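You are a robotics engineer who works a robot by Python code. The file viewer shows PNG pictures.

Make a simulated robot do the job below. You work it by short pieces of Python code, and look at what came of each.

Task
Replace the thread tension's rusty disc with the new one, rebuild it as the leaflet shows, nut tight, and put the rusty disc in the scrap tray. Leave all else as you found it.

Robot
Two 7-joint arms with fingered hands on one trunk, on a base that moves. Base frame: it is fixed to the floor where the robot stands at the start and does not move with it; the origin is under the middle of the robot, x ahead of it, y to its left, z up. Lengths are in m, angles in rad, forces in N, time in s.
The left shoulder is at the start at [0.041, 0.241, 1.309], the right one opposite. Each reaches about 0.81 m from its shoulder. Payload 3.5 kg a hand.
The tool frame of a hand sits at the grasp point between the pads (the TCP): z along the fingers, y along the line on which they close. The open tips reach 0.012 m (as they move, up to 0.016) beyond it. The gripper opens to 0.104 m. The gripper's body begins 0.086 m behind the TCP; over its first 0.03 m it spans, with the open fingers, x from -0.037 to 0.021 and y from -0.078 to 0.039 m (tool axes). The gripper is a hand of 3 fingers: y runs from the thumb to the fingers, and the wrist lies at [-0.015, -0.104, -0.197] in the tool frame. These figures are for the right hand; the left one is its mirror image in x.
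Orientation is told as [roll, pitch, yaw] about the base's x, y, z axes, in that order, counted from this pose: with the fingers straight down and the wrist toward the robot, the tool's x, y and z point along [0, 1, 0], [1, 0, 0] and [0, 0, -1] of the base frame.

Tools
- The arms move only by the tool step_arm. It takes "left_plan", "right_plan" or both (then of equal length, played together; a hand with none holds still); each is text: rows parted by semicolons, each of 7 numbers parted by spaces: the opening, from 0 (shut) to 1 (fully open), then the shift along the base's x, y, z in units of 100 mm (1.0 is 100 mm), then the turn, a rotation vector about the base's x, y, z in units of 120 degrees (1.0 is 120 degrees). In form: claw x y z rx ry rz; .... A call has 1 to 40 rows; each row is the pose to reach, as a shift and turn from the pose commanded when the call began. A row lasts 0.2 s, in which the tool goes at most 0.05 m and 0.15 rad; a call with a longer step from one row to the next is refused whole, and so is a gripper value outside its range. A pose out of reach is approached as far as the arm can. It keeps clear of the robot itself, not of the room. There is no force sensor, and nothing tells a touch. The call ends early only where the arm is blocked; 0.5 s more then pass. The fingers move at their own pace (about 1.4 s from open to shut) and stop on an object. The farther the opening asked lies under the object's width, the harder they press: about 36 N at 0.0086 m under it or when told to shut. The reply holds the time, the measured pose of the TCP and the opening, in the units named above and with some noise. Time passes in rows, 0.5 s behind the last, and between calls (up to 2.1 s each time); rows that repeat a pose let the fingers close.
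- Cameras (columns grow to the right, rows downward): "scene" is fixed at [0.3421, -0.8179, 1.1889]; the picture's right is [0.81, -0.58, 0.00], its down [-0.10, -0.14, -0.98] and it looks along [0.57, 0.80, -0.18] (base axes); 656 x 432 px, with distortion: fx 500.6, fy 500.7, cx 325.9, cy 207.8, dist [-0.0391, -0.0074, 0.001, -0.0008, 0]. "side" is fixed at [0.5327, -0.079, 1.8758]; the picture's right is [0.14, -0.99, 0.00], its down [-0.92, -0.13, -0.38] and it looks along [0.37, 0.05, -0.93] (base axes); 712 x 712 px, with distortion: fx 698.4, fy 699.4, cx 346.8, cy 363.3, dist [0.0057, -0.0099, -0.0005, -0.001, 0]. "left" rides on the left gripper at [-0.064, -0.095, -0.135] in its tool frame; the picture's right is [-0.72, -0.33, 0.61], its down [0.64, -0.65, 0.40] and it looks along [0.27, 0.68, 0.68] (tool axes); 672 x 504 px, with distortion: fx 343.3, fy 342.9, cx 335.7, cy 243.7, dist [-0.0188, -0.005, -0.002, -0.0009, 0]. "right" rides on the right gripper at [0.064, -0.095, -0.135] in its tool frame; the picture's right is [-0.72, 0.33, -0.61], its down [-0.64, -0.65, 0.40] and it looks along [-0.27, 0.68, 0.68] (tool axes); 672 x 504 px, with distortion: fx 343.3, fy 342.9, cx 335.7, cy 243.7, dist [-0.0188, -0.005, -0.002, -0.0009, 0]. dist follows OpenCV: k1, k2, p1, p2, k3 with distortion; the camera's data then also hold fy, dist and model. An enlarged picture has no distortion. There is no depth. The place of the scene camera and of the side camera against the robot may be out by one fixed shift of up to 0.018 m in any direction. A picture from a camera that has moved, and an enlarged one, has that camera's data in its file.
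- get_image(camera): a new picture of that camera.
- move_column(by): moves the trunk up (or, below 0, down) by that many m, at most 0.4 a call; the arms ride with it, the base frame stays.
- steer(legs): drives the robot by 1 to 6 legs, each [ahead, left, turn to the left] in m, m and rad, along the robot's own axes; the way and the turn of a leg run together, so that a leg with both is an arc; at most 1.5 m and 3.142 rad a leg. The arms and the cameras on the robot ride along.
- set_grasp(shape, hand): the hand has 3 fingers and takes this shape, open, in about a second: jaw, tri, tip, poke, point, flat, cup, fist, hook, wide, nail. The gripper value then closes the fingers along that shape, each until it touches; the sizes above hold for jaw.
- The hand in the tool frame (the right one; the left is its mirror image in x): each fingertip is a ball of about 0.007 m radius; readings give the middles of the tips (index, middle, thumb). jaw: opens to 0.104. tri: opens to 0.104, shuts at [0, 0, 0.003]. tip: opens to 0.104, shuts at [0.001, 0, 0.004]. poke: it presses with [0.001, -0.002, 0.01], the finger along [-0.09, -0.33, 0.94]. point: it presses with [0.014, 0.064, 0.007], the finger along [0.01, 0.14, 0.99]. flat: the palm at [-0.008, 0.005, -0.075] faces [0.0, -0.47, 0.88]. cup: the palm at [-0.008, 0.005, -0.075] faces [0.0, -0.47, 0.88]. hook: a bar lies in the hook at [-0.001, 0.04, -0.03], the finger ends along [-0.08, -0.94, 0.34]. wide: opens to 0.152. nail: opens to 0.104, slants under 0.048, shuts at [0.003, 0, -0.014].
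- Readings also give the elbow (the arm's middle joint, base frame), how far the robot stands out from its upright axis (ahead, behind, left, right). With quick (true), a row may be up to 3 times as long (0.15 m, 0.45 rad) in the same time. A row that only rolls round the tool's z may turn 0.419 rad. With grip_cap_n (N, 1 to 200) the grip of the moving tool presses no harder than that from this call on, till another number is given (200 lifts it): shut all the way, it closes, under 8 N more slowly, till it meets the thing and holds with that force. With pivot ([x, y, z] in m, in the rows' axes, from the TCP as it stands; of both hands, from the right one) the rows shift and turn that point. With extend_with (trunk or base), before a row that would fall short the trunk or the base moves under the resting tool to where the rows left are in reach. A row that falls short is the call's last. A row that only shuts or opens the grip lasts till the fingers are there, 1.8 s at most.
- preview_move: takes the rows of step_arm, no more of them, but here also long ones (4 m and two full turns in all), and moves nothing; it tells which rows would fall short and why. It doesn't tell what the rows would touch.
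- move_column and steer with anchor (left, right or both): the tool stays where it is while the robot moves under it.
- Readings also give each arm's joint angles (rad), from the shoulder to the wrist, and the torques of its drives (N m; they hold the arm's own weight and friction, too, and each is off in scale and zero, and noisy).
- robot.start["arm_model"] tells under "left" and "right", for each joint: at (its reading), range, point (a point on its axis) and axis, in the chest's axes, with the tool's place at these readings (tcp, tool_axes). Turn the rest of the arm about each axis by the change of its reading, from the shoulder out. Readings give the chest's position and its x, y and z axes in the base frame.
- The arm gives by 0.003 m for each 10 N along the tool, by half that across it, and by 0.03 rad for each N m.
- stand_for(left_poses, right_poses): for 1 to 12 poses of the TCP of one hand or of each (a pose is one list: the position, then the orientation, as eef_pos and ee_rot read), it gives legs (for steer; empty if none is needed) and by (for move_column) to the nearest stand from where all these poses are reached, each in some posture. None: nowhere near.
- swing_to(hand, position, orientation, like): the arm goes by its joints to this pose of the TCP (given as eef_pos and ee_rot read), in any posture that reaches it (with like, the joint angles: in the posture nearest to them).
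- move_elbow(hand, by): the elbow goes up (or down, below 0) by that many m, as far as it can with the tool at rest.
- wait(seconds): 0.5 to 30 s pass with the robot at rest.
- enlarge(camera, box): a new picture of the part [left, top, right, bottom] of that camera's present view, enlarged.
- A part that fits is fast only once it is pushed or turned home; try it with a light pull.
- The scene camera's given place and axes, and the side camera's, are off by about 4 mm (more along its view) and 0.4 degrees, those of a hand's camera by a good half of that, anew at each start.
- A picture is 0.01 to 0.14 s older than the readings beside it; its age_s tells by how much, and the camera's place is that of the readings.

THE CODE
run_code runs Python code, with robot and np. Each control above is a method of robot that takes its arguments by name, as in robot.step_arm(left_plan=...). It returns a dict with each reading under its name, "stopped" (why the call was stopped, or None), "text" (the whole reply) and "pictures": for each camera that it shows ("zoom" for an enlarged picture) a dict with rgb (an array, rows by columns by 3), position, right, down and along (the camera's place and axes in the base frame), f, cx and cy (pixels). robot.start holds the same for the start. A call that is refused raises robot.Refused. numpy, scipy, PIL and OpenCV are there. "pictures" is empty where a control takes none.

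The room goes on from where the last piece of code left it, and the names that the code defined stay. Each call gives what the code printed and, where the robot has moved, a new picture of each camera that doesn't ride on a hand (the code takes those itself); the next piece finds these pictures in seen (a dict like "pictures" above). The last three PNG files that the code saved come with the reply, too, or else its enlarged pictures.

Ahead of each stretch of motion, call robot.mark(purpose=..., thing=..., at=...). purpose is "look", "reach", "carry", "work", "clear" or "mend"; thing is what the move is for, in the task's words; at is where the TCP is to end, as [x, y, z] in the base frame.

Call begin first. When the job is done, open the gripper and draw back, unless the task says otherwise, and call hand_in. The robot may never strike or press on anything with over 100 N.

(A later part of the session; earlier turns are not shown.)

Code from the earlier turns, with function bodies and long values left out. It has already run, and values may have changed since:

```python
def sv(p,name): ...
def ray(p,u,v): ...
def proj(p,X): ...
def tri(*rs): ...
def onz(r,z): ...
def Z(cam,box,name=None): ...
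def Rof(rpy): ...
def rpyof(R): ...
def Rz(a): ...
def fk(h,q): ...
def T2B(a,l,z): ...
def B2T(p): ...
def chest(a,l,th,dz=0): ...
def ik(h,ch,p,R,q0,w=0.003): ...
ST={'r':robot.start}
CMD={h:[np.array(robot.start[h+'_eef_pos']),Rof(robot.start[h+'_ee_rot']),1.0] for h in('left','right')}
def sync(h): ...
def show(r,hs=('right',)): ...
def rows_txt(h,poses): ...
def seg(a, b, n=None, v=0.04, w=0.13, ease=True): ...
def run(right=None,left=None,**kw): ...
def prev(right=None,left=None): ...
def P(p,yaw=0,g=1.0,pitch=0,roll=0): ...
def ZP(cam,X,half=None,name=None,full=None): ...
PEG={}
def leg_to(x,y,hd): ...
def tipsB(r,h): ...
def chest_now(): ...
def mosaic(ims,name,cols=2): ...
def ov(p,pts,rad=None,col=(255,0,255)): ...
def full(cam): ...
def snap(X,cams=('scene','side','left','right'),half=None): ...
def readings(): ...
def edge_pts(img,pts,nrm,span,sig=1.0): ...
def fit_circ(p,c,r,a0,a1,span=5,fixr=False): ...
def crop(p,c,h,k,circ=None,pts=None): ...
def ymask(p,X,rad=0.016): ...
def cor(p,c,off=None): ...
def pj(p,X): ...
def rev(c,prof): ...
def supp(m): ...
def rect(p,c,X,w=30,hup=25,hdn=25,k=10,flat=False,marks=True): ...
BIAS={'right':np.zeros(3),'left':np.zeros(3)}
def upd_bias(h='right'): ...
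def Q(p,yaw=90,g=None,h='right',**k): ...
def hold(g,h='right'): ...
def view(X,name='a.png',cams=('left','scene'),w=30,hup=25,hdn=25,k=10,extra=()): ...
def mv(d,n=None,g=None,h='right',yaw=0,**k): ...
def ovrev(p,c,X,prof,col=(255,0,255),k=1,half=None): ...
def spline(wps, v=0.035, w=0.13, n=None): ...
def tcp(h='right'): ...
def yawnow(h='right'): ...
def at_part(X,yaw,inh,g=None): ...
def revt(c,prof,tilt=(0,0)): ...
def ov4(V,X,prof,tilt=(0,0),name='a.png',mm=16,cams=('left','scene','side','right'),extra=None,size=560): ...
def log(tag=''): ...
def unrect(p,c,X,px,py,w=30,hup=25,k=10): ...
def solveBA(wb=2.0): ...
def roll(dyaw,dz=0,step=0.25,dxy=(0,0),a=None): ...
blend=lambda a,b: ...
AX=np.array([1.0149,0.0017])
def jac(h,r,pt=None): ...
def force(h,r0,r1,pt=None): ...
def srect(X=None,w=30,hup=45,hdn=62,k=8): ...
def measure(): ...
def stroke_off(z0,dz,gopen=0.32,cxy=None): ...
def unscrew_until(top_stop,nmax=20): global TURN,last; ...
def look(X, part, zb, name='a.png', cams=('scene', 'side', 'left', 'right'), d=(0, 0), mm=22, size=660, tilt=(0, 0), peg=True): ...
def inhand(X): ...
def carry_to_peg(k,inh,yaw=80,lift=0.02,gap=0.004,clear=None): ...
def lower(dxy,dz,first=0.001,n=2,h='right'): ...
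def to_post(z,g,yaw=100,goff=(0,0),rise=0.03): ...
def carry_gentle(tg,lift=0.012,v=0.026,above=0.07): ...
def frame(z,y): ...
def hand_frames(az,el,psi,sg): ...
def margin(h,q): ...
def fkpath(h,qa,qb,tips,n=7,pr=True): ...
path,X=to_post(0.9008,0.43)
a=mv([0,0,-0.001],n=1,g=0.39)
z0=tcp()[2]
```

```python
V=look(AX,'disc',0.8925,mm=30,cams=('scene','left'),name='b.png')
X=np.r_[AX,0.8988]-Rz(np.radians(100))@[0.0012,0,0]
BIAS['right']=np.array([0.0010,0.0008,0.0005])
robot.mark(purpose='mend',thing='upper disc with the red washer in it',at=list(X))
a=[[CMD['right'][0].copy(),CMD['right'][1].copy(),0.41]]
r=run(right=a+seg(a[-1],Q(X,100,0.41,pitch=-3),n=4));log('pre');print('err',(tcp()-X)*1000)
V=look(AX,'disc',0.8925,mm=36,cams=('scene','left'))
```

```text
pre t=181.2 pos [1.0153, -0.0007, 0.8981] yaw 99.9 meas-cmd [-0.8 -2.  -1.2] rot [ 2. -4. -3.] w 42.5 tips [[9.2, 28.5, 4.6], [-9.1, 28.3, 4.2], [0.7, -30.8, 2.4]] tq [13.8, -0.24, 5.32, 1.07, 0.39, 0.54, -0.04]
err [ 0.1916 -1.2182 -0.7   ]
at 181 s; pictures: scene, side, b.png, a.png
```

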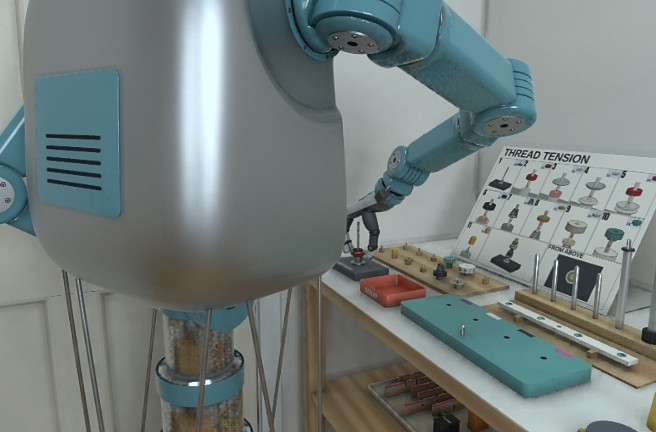

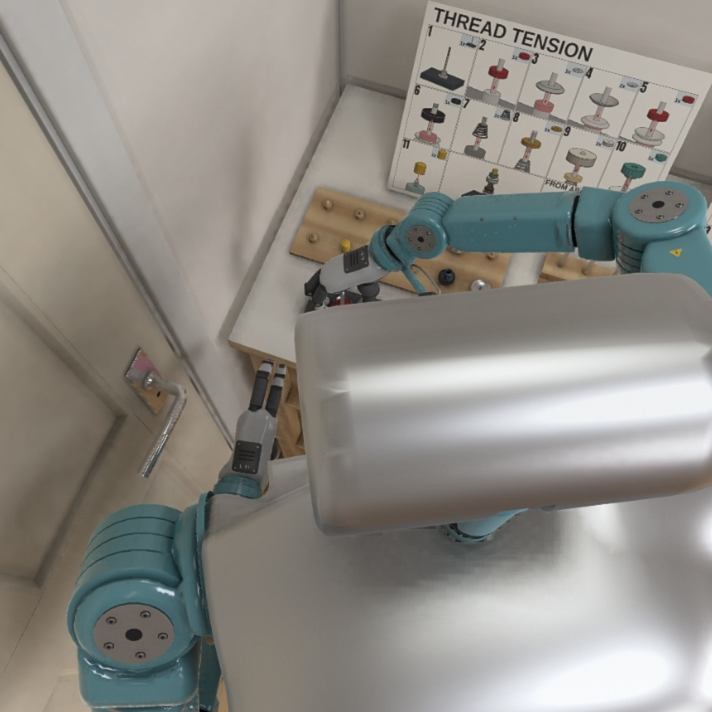

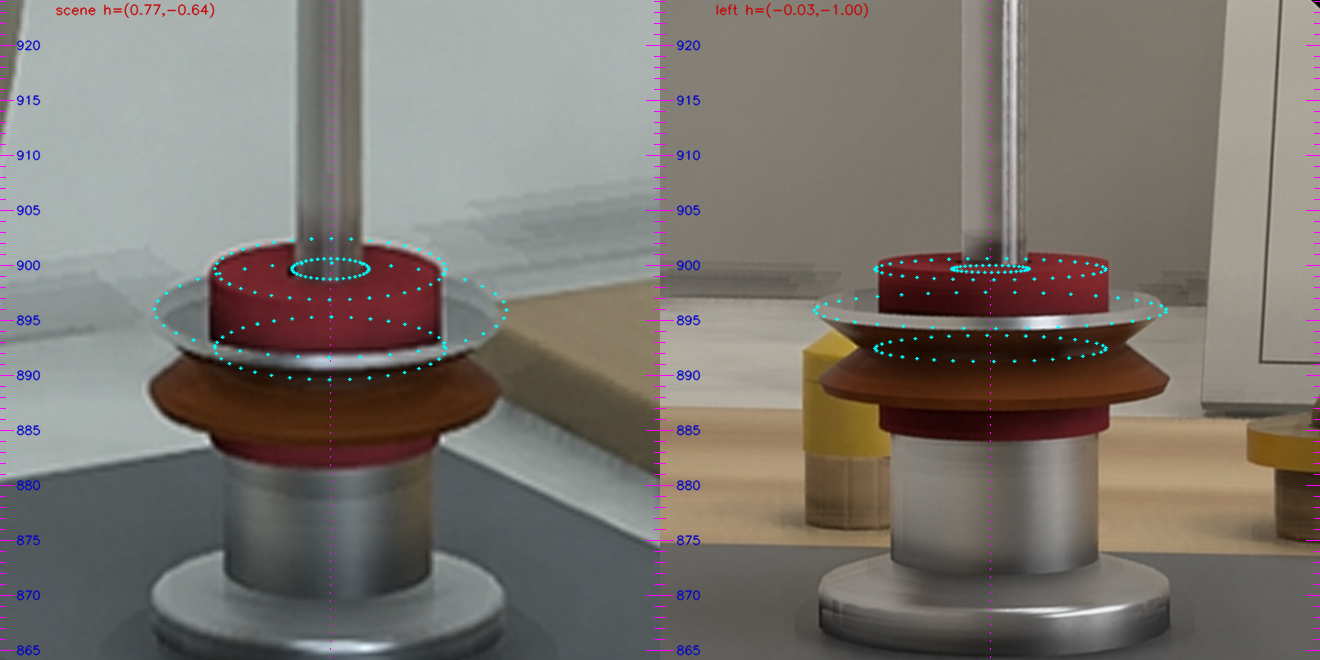

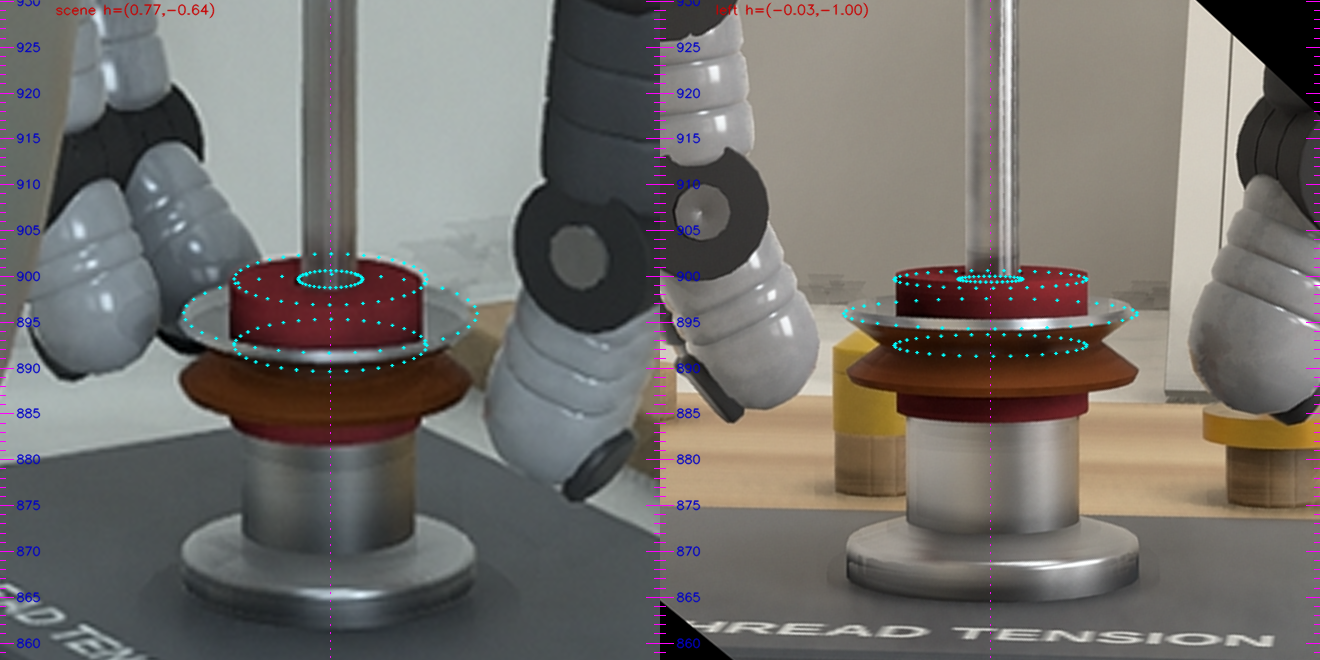

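```python
a=[P(CMD['right'][0]+[0,0.0005,0.001],100,0.38,pitch=-2.2)]
r=run(right=a+[[a[-1][0],a[-1][1],0.0]],grip_cap_n=8);log('grip');z0=tcp()[2]
V=look(AX,'disc',0.8925,mm=30,cams=('scene','left'),name='a.png')
```

```text
grip t=182.6 pos [1.0148, 0.0002, 0.8982] yaw 99.8 meas-cmd [-1.3 -1.6 -2.1] rot [ 2. -6. -4.] w 24.1 tips [[9.8, 19.1, 4.5], [-9.3, 17.7, 4.0], [-0.3, -18.4, 3.3]] tq [13.85, 0.61, 4.78, 1.56, 0.34, 0.48, 0.06]
at 183 s; pictures: scene, side, a.png
```

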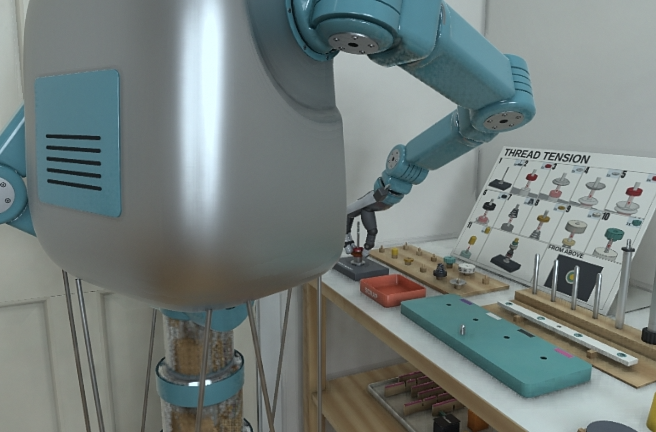

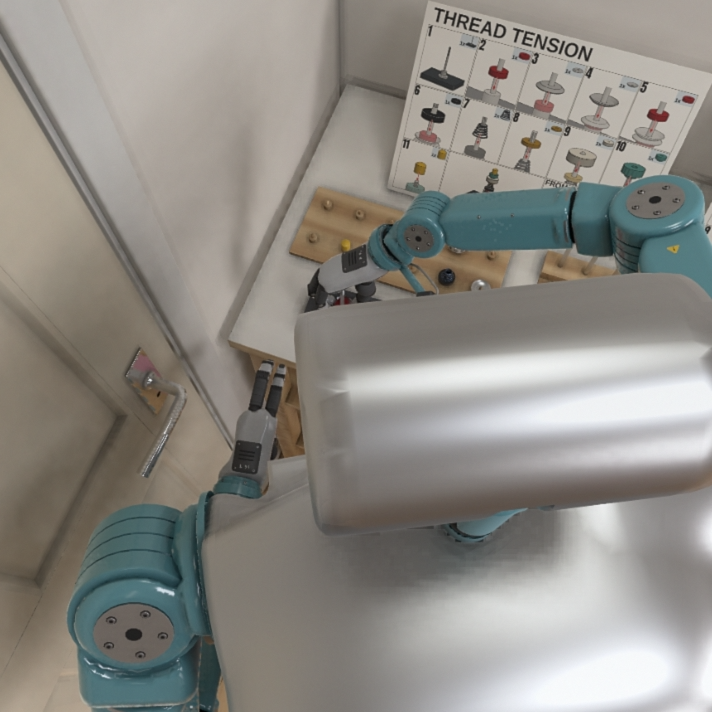

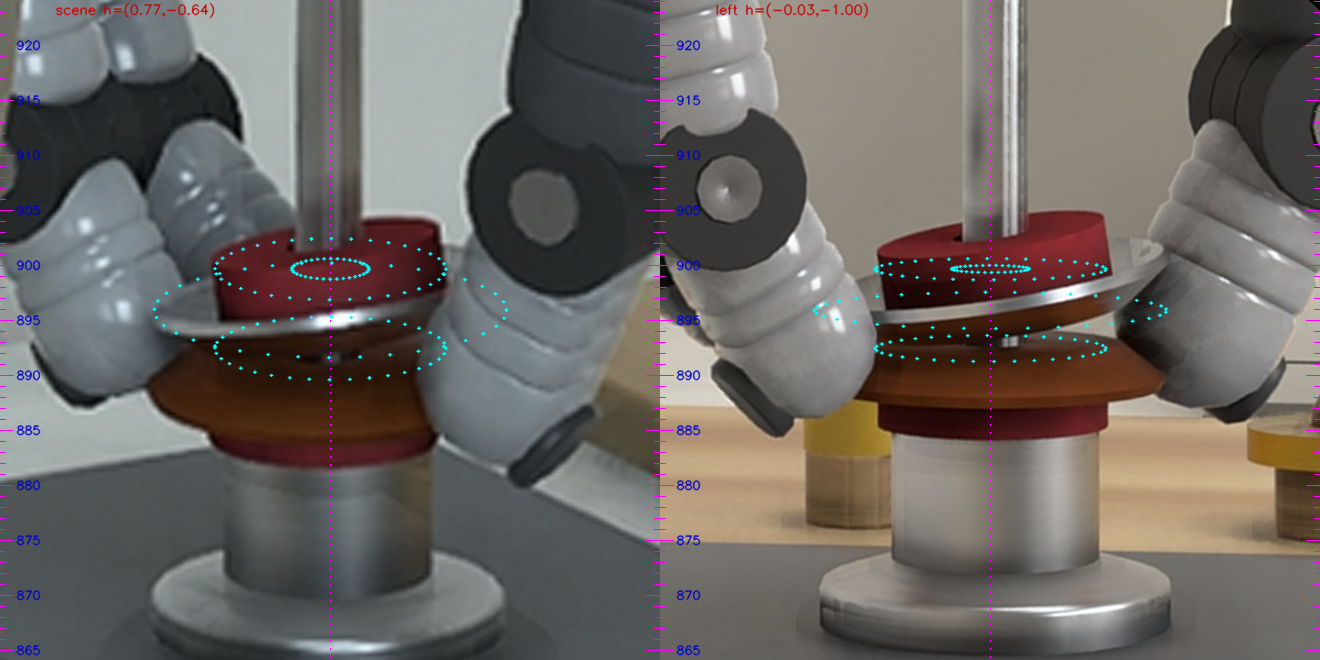

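```python
a=hold(0.22)
r=run(right=a+seg(a[-1],[a[-1][0]+[0,-0.0003,0.015],a[-1][1],0.22],n=3),grip_cap_n=3);log('up')
V=look(AX,'disc',0.8925+tcp()[2]-z0,mm=30,name='a.png')
```

```text
up t=184.0 pos [1.0147, 0.001, 0.9151] yaw 99.8 meas-cmd [-1.4 -0.5 -0.2] rot [-0. -6. -4.] w 24.4 tips [[9.8, 19.1, 4.5], [-7.9, 18.4, 4.1], [-0.3, -18.4, 3.3]] tq [13.98, 1.32, 5.39, 0.68, 0.29, 0.58, -0.06]
at 184 s; pictures: scene, side, a.png
```

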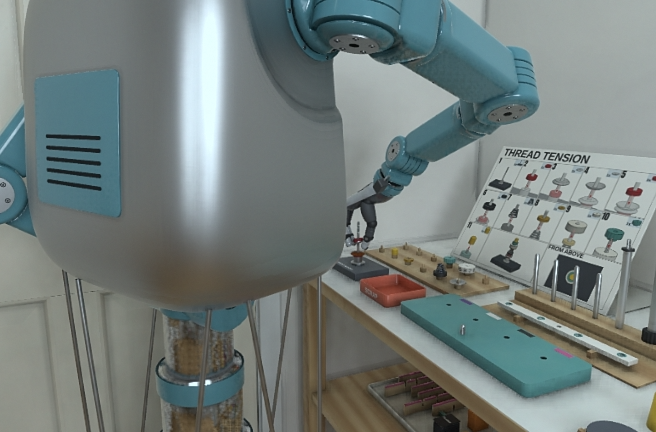

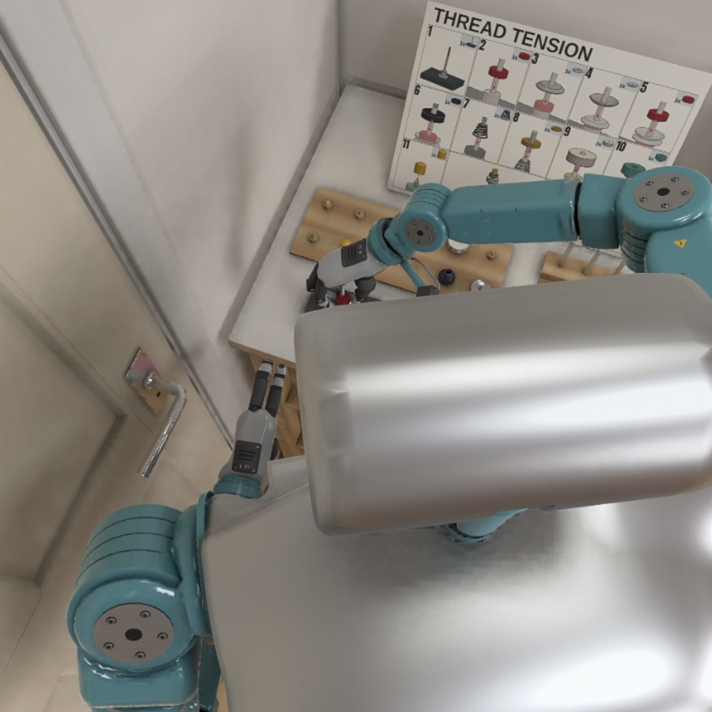

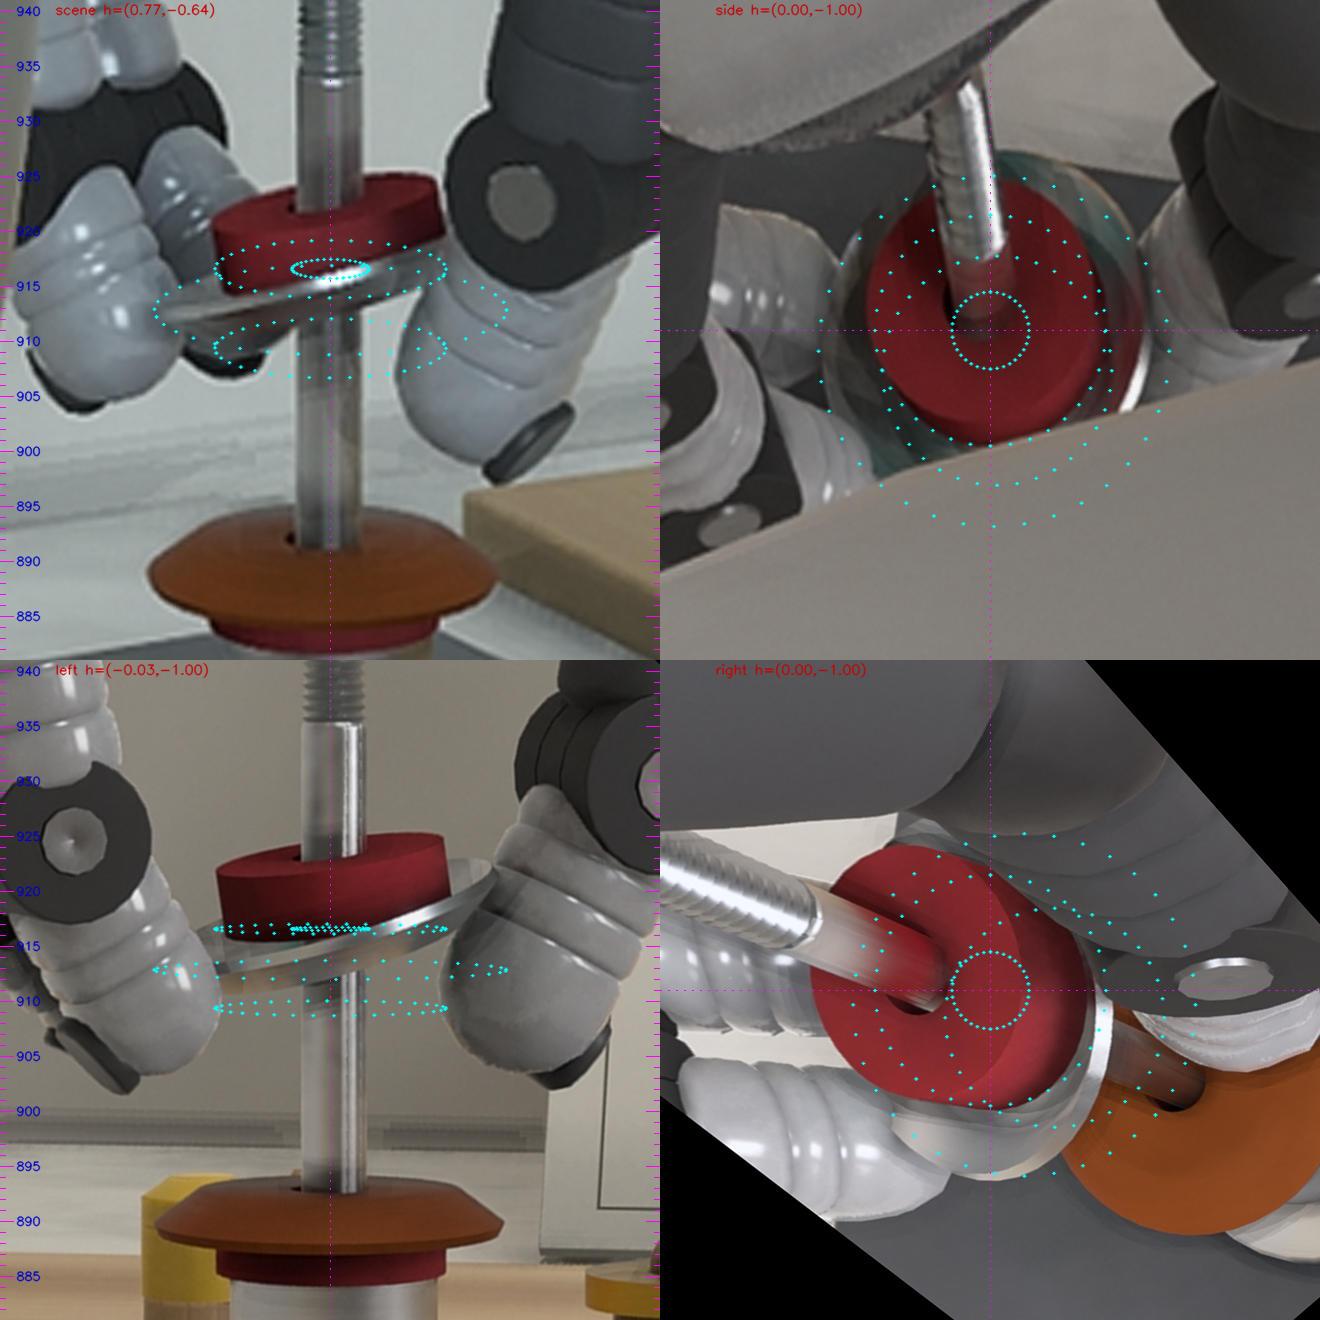

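```python
r=run(right=mv([0.0004,-0.0022,0.008],n=3));log('up')
V=look(AX,'disc',0.896+tcp()[2]-z0,mm=30,name='a.png')
```

```text
up t=185.1 pos [1.0153, -0.0012, 0.9225] yaw 99.9 meas-cmd [-1.2 -0.5 -0.8] rot [ 3. -3. -2.] w 24.5 tips [[9.5, 19.7, 4.5], [-7.9, 18.4, 4.1], [0.2, -17.1, 1.4]] tq [14.5, 2.16, 4.85, 0.77, 0.18, 0.15, -0.02]
at 185 s; pictures: scene, side, a.png
```

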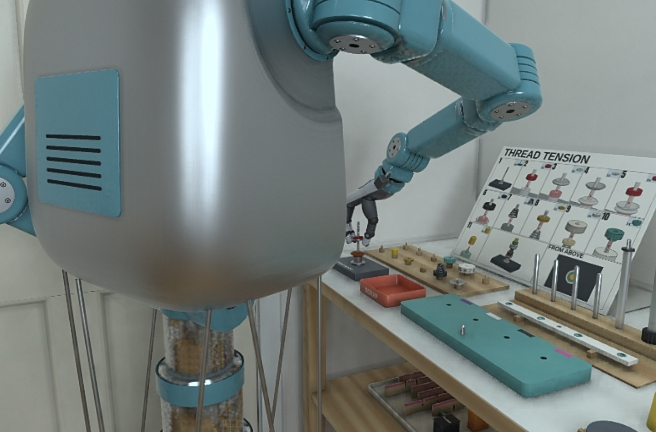

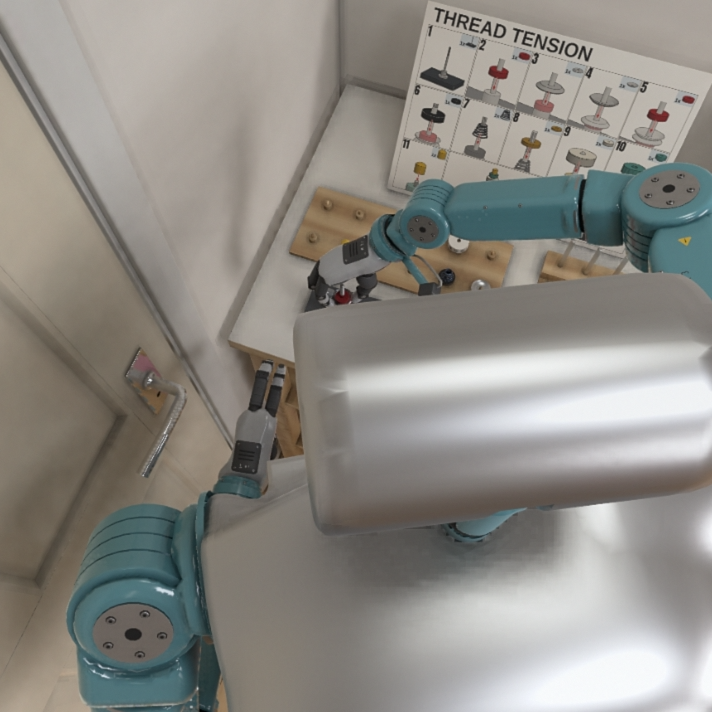

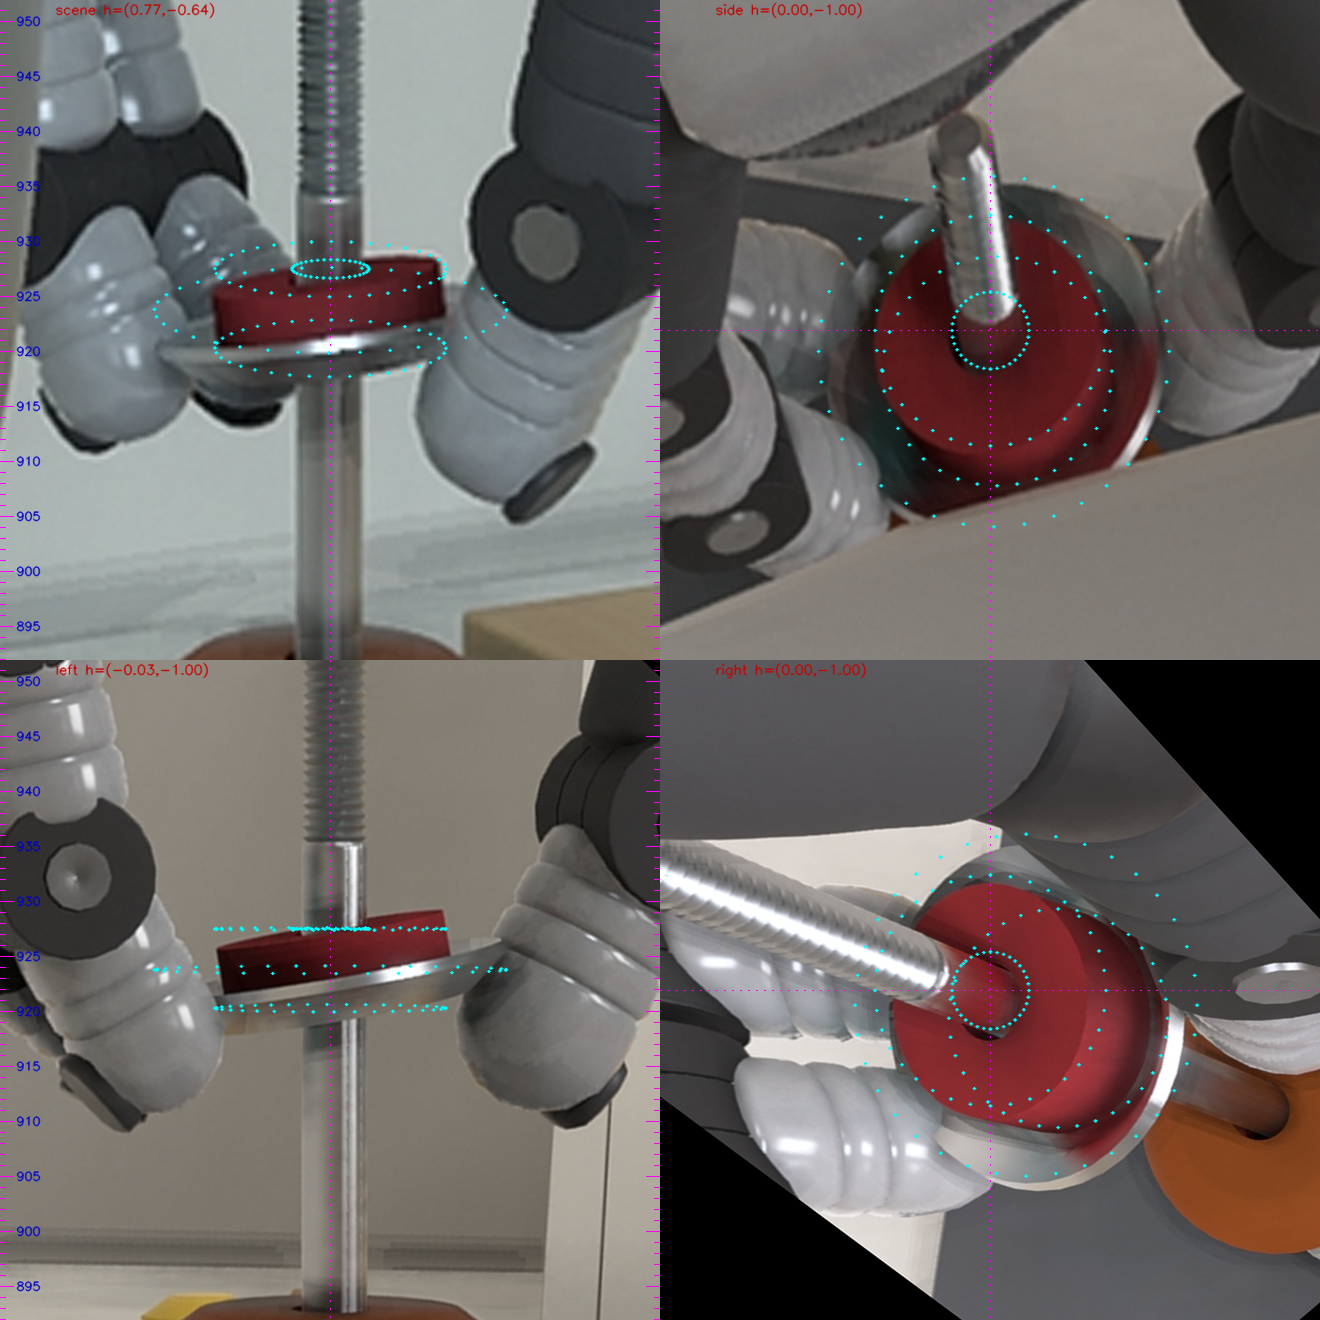

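```python
a=CMD['right'];b=P(a[0]+[0,0.0003,0.046],100,a[2],pitch=-5)
r=run(right=seg(a,b,n=7));log('up')
V=look(AX,'disc',0.9635,mm=30,name='a.png')
```

```text
up t=187.1 pos [1.0135, -0.0015, 0.9698] yaw 99.8 meas-cmd [-3.  -1.1  0.5] rot [-2.  2. -4.] w 22.6 tips [[8.5, 18.8, 4.4], [-9.0, 17.1, 3.6], [-0.2, -18.2, 2.6]] tq [13.57, 0.24, 5.72, 0.72, 0.39, 0.6, -0.03]
at 187 s; pictures: scene, side, a.png
```

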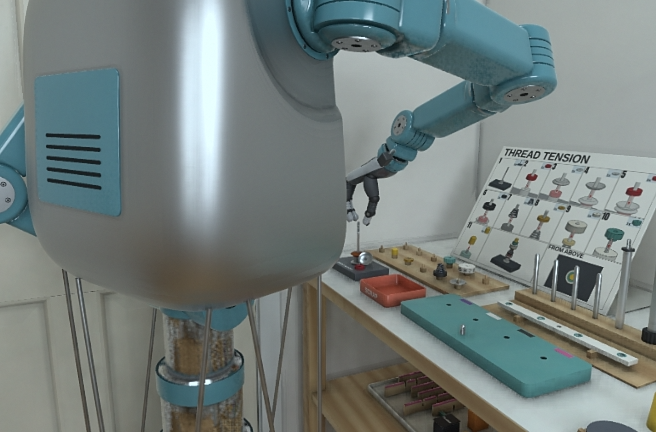

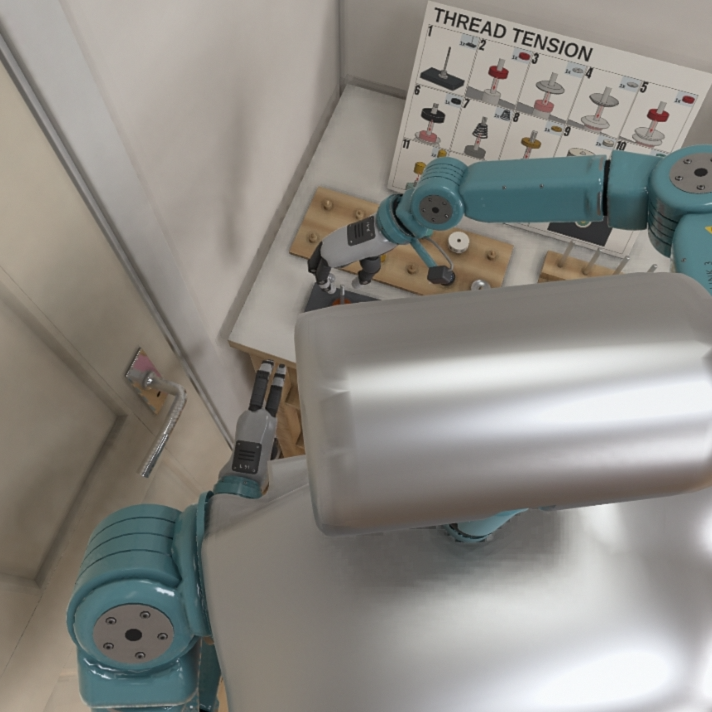

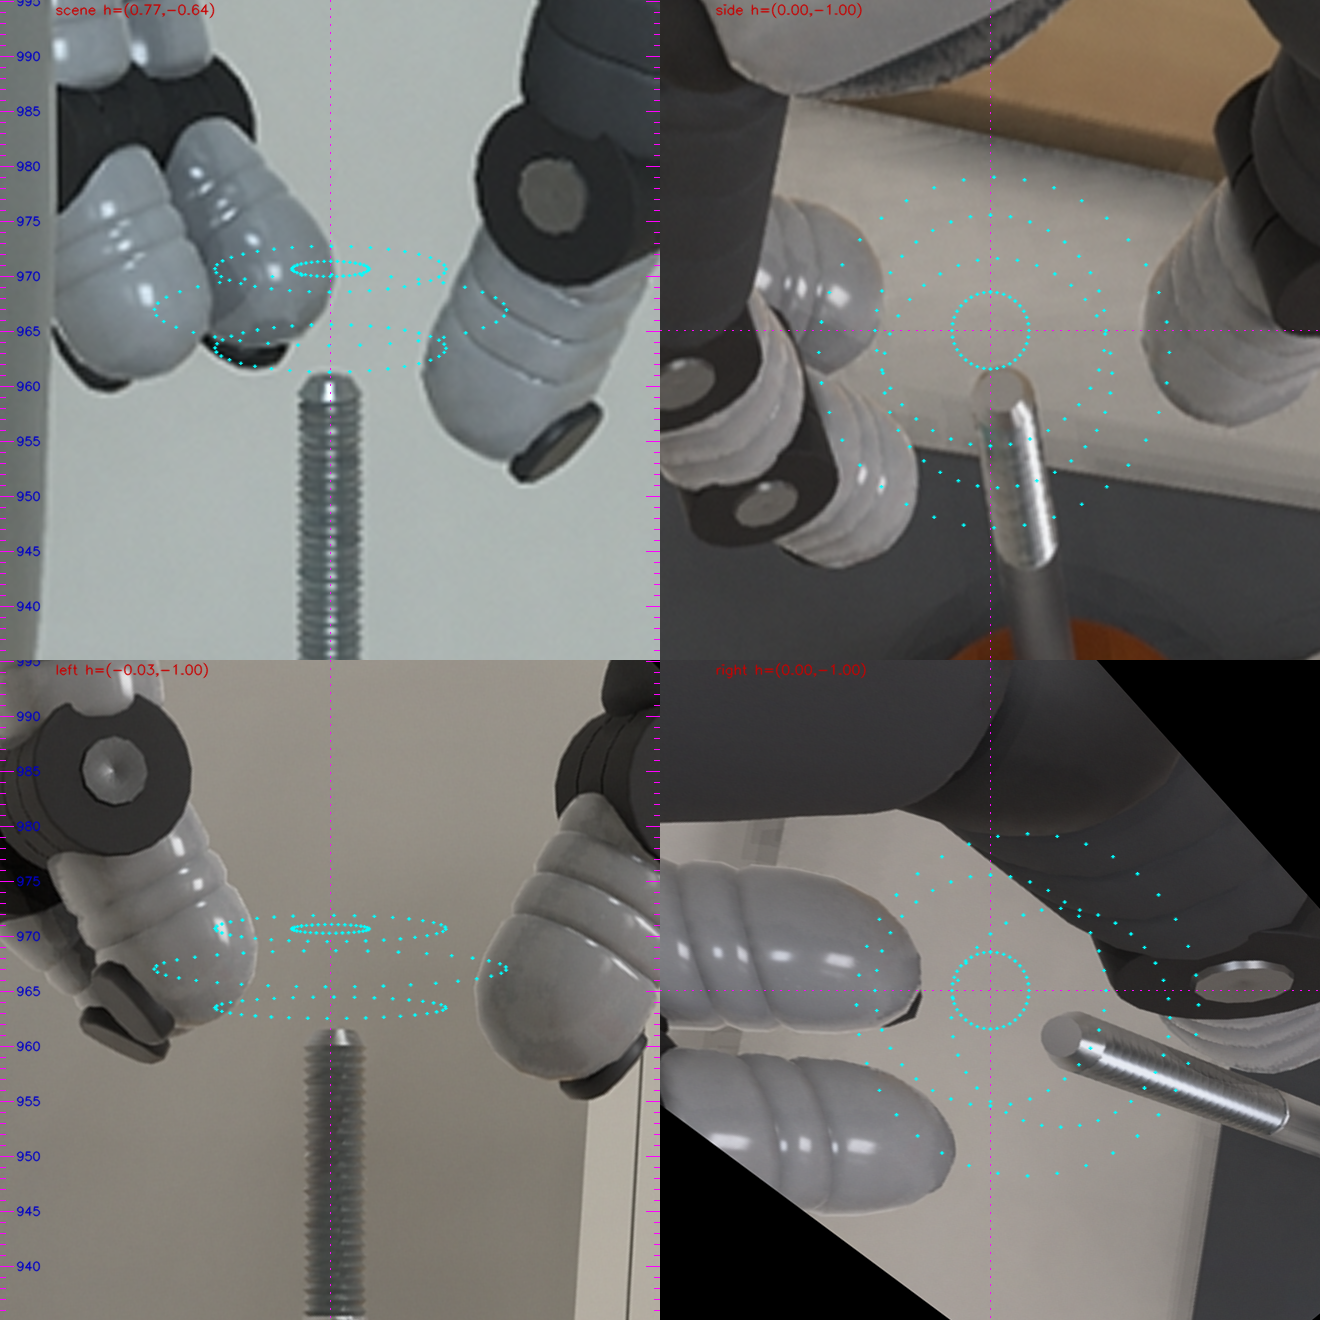

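```python
r=robot.wait(seconds=1.0);ST['r']=r
Xb=np.r_[AX,0.875]
a1=ZP('scene',Xb);a2=ZP('left',Xb,full=full('left'),half=75);rf=full('right');a3=ZP('right',Xb,full=rf,half=110)
mosaic([a1,a2,a3,rf],'a.png')
```

```text
at 188 s; pictures: scene, side, a.png
```

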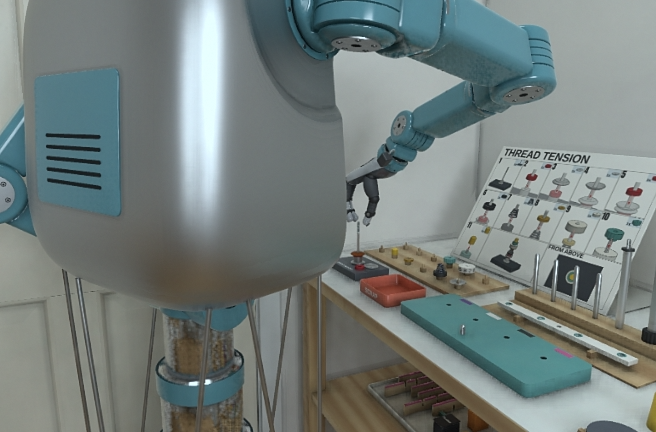

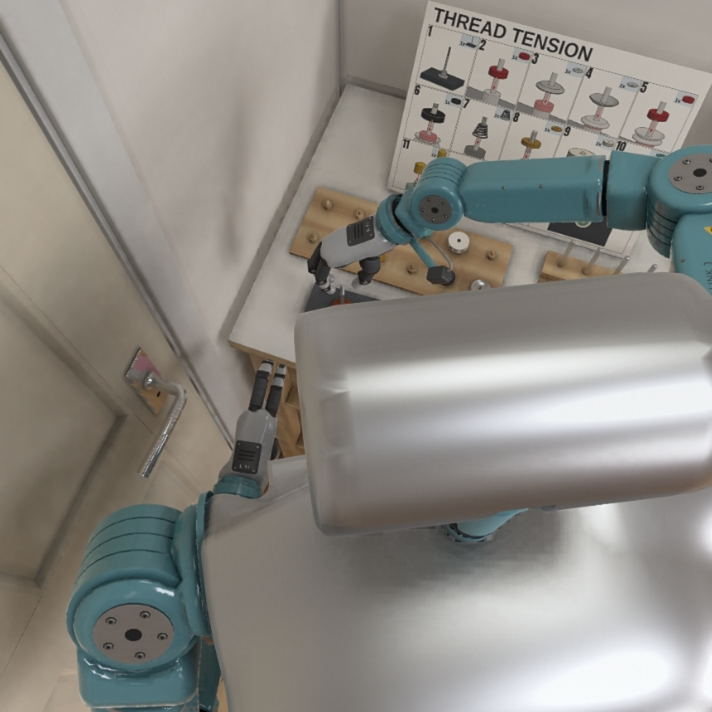

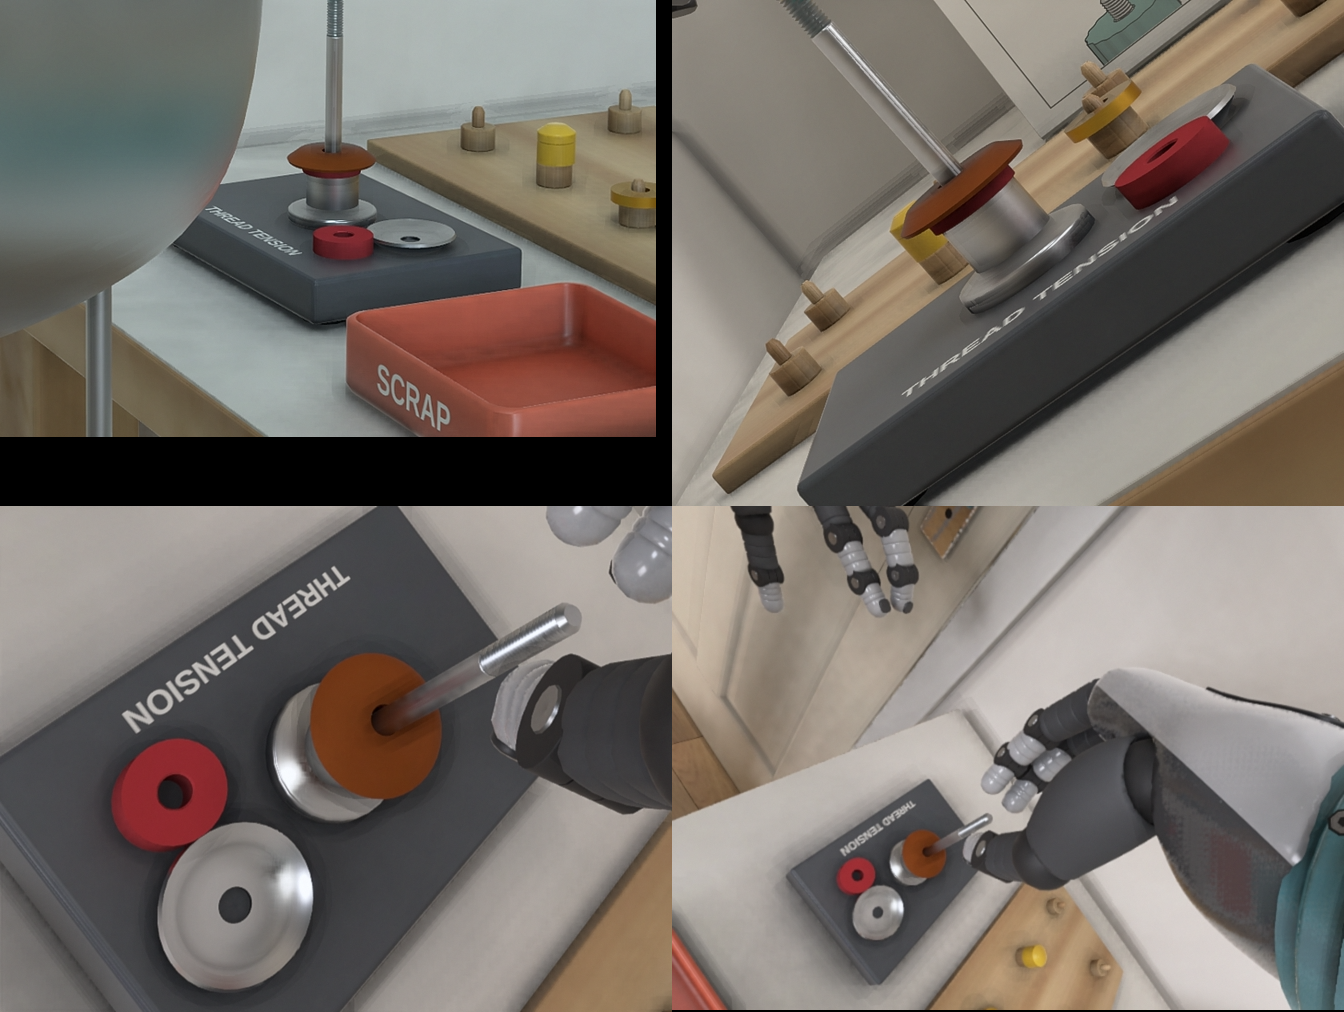

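```python
q=cor(a3,'right');print('red',onz(ray(q,175,792-506),0.8722),'disc hole',onz(ray(q,235,905-506),0.867))
q=cor(a1,'scene');print('red',onz(ray(q,343,235),0.8722),'disc hole',onz(ray(q,411,239),0.867))
print('red',tri(ray(cor(a3,'right'),175,286),ray(q,343,235),ray(cor(a2,'left'),1165-672,151)))
robot.mark(purpose='reach',thing='rusty disc',at=[*AX,0.89])
r=robot.set_grasp(shape='nail',hand='right');ST['r']=r;CMD['right'][2]=1.0;log('nail')
tg=Q([*AX,0.955],100,0.42)
r=run(right=seg(CMD['right'],tg,n=5),grip_cap_n=5);log('pre')
lf=full('left');pl_=ZP('left',np.r_[AX,0.985],full=lf,half=100)
mosaic([rect(pl_,'left',[*AX,0.985],60,55,50,8),rect(ZP('scene',np.r_[AX,0.985]),'scene',[*AX,0.985],45,55,50,8)],'a.png')
sv(full('right'),'b.png')
```

```text
red [ 0.9929 -0.0288  0.8722] disc hole [ 1.0187 -0.0347  0.867 ]
red [ 0.9928 -0.0311  0.8722] disc hole [ 1.0202 -0.0356  0.867 ]
red (array([ 0.9929, -0.0303,  0.8728]), [0.0011565619216669994, 0.0008874315035112975, 0.000721358711829865])
nail t=189.0 pos [1.0133, -0.0013, 0.9696] yaw 99.8 meas-cmd [-3.2 -0.9  0.3] rot [-2.  2. -4.] w 94.4 tips [[0.7, 56.9, 2.9], [-8.8, -4.2, -45.0], [1.0, -54.8, 2.9]] tq [13.99, 0.76, 5.57, 0.86, 0.3, 0.69, 0.0]
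pre t=190.5 pos [1.0154, 0.002, 0.9544] yaw 99.9 meas-cmd [-0.5 -0.5 -1.1] rot [ 3.  2. -2.] w 43.4 tips [[1.3, 29.7, -13.1], [-8.6, -2.9, -48.4], [1.3, -28.6, -14.9]] tq [13.78, -0.01, 5.3, 0.53, 0.2, 0.75, -0.05]
at 191 s; pictures: scene, side, a.png, b.png
```

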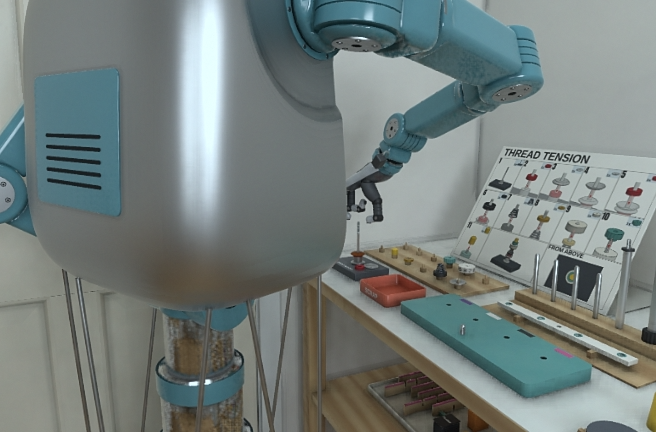

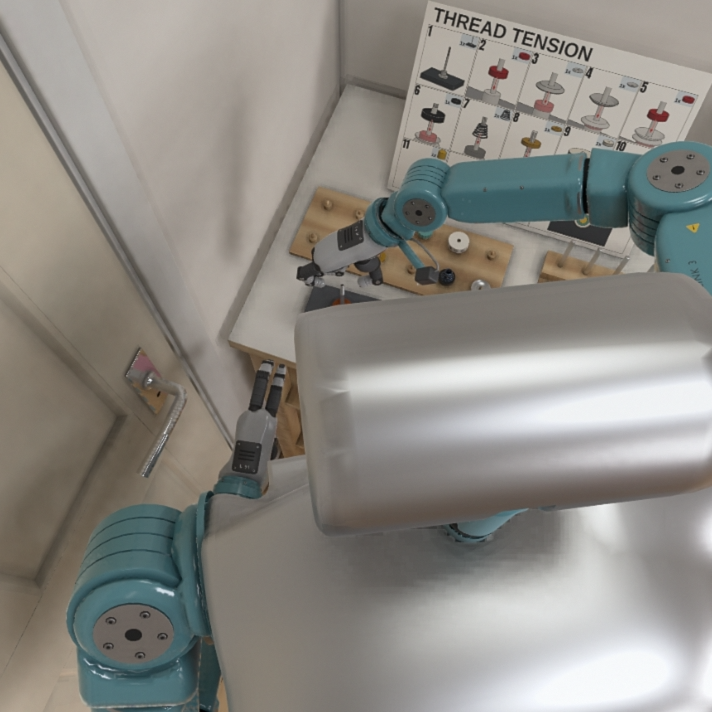

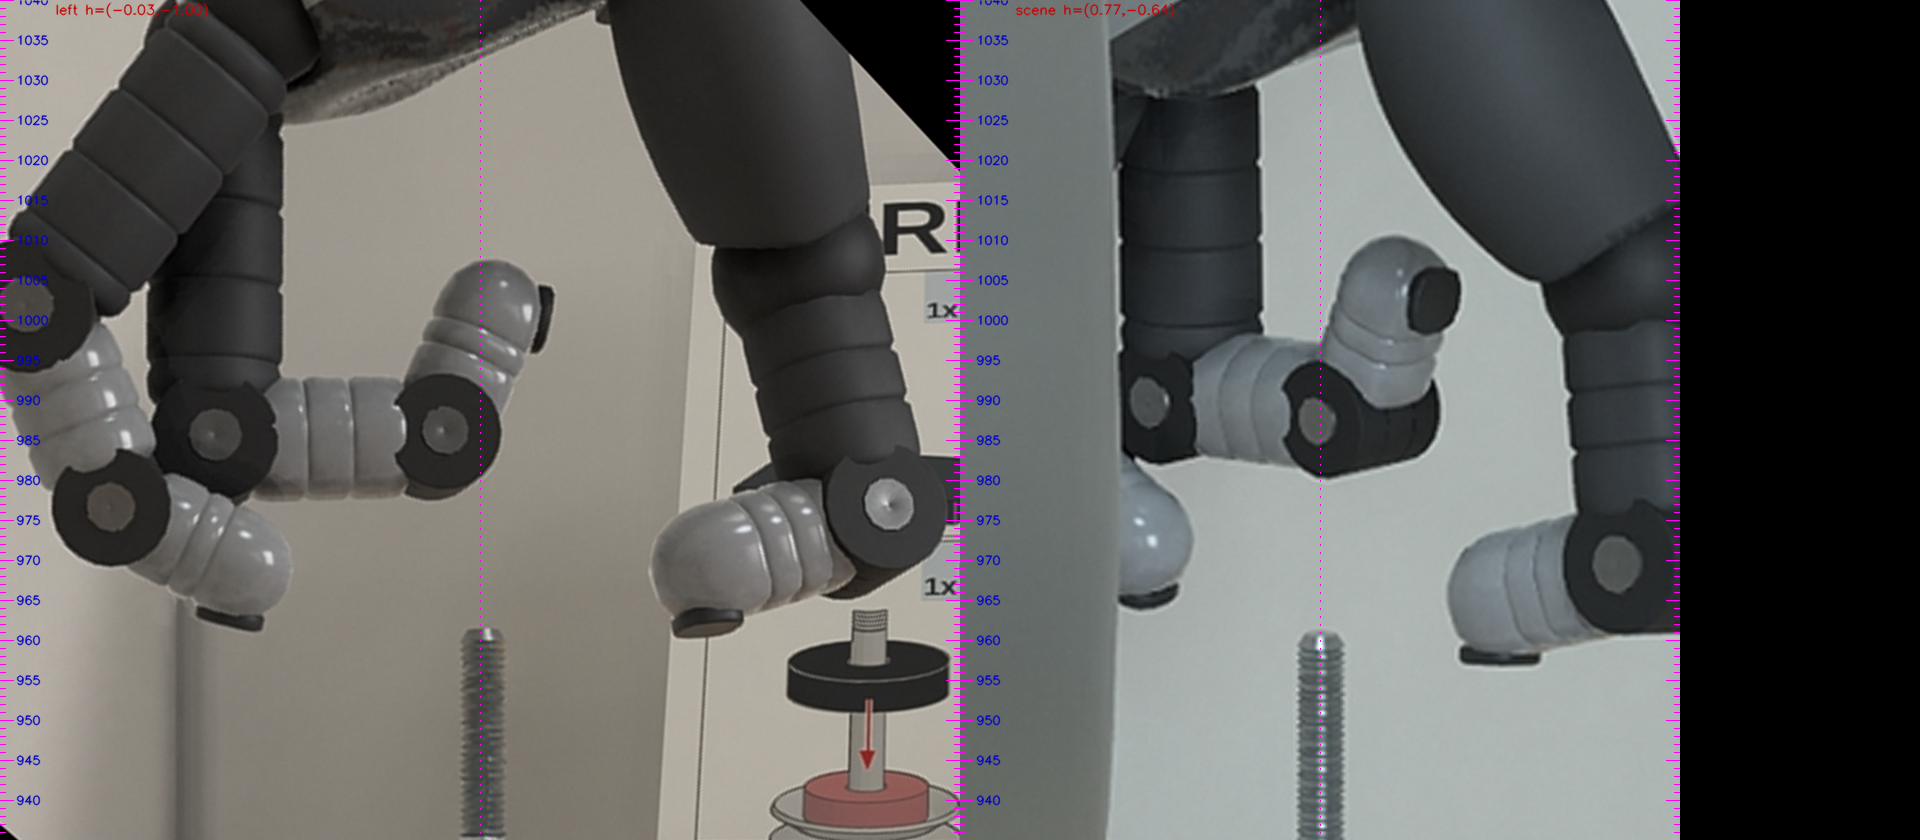

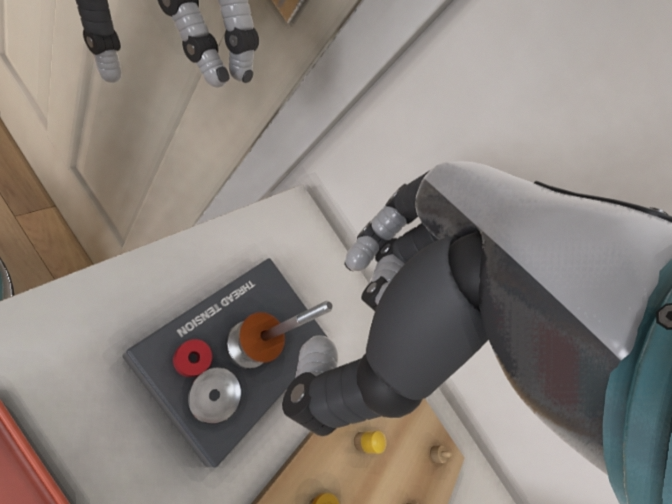

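```python
tb_=tipsB(ST['r'],'right');lf=full('left')
ims=[]
for i in(0,2):
    p=ZP('left',tb_[i],full=lf,half=56);ims.append(rect(p,'left',tb_[i],16,16,16,20))
for i in(0,2):
    rf=full('right');p=ZP('right',tb_[i],full=rf,half=56);ims.append(p['rgb'])
mosaic(ims,'a.png')
print(tb_)
_=ZP('side',tb_[[0,2]].mean(0),name='b.png')
```

```text
[[ 1.0091  0.031   0.9676]
 [ 1.0245  0.0005  1.0028]
 [ 1.0191 -0.0264  0.9692]]
at 191 s; pictures: a.png, b.png
```

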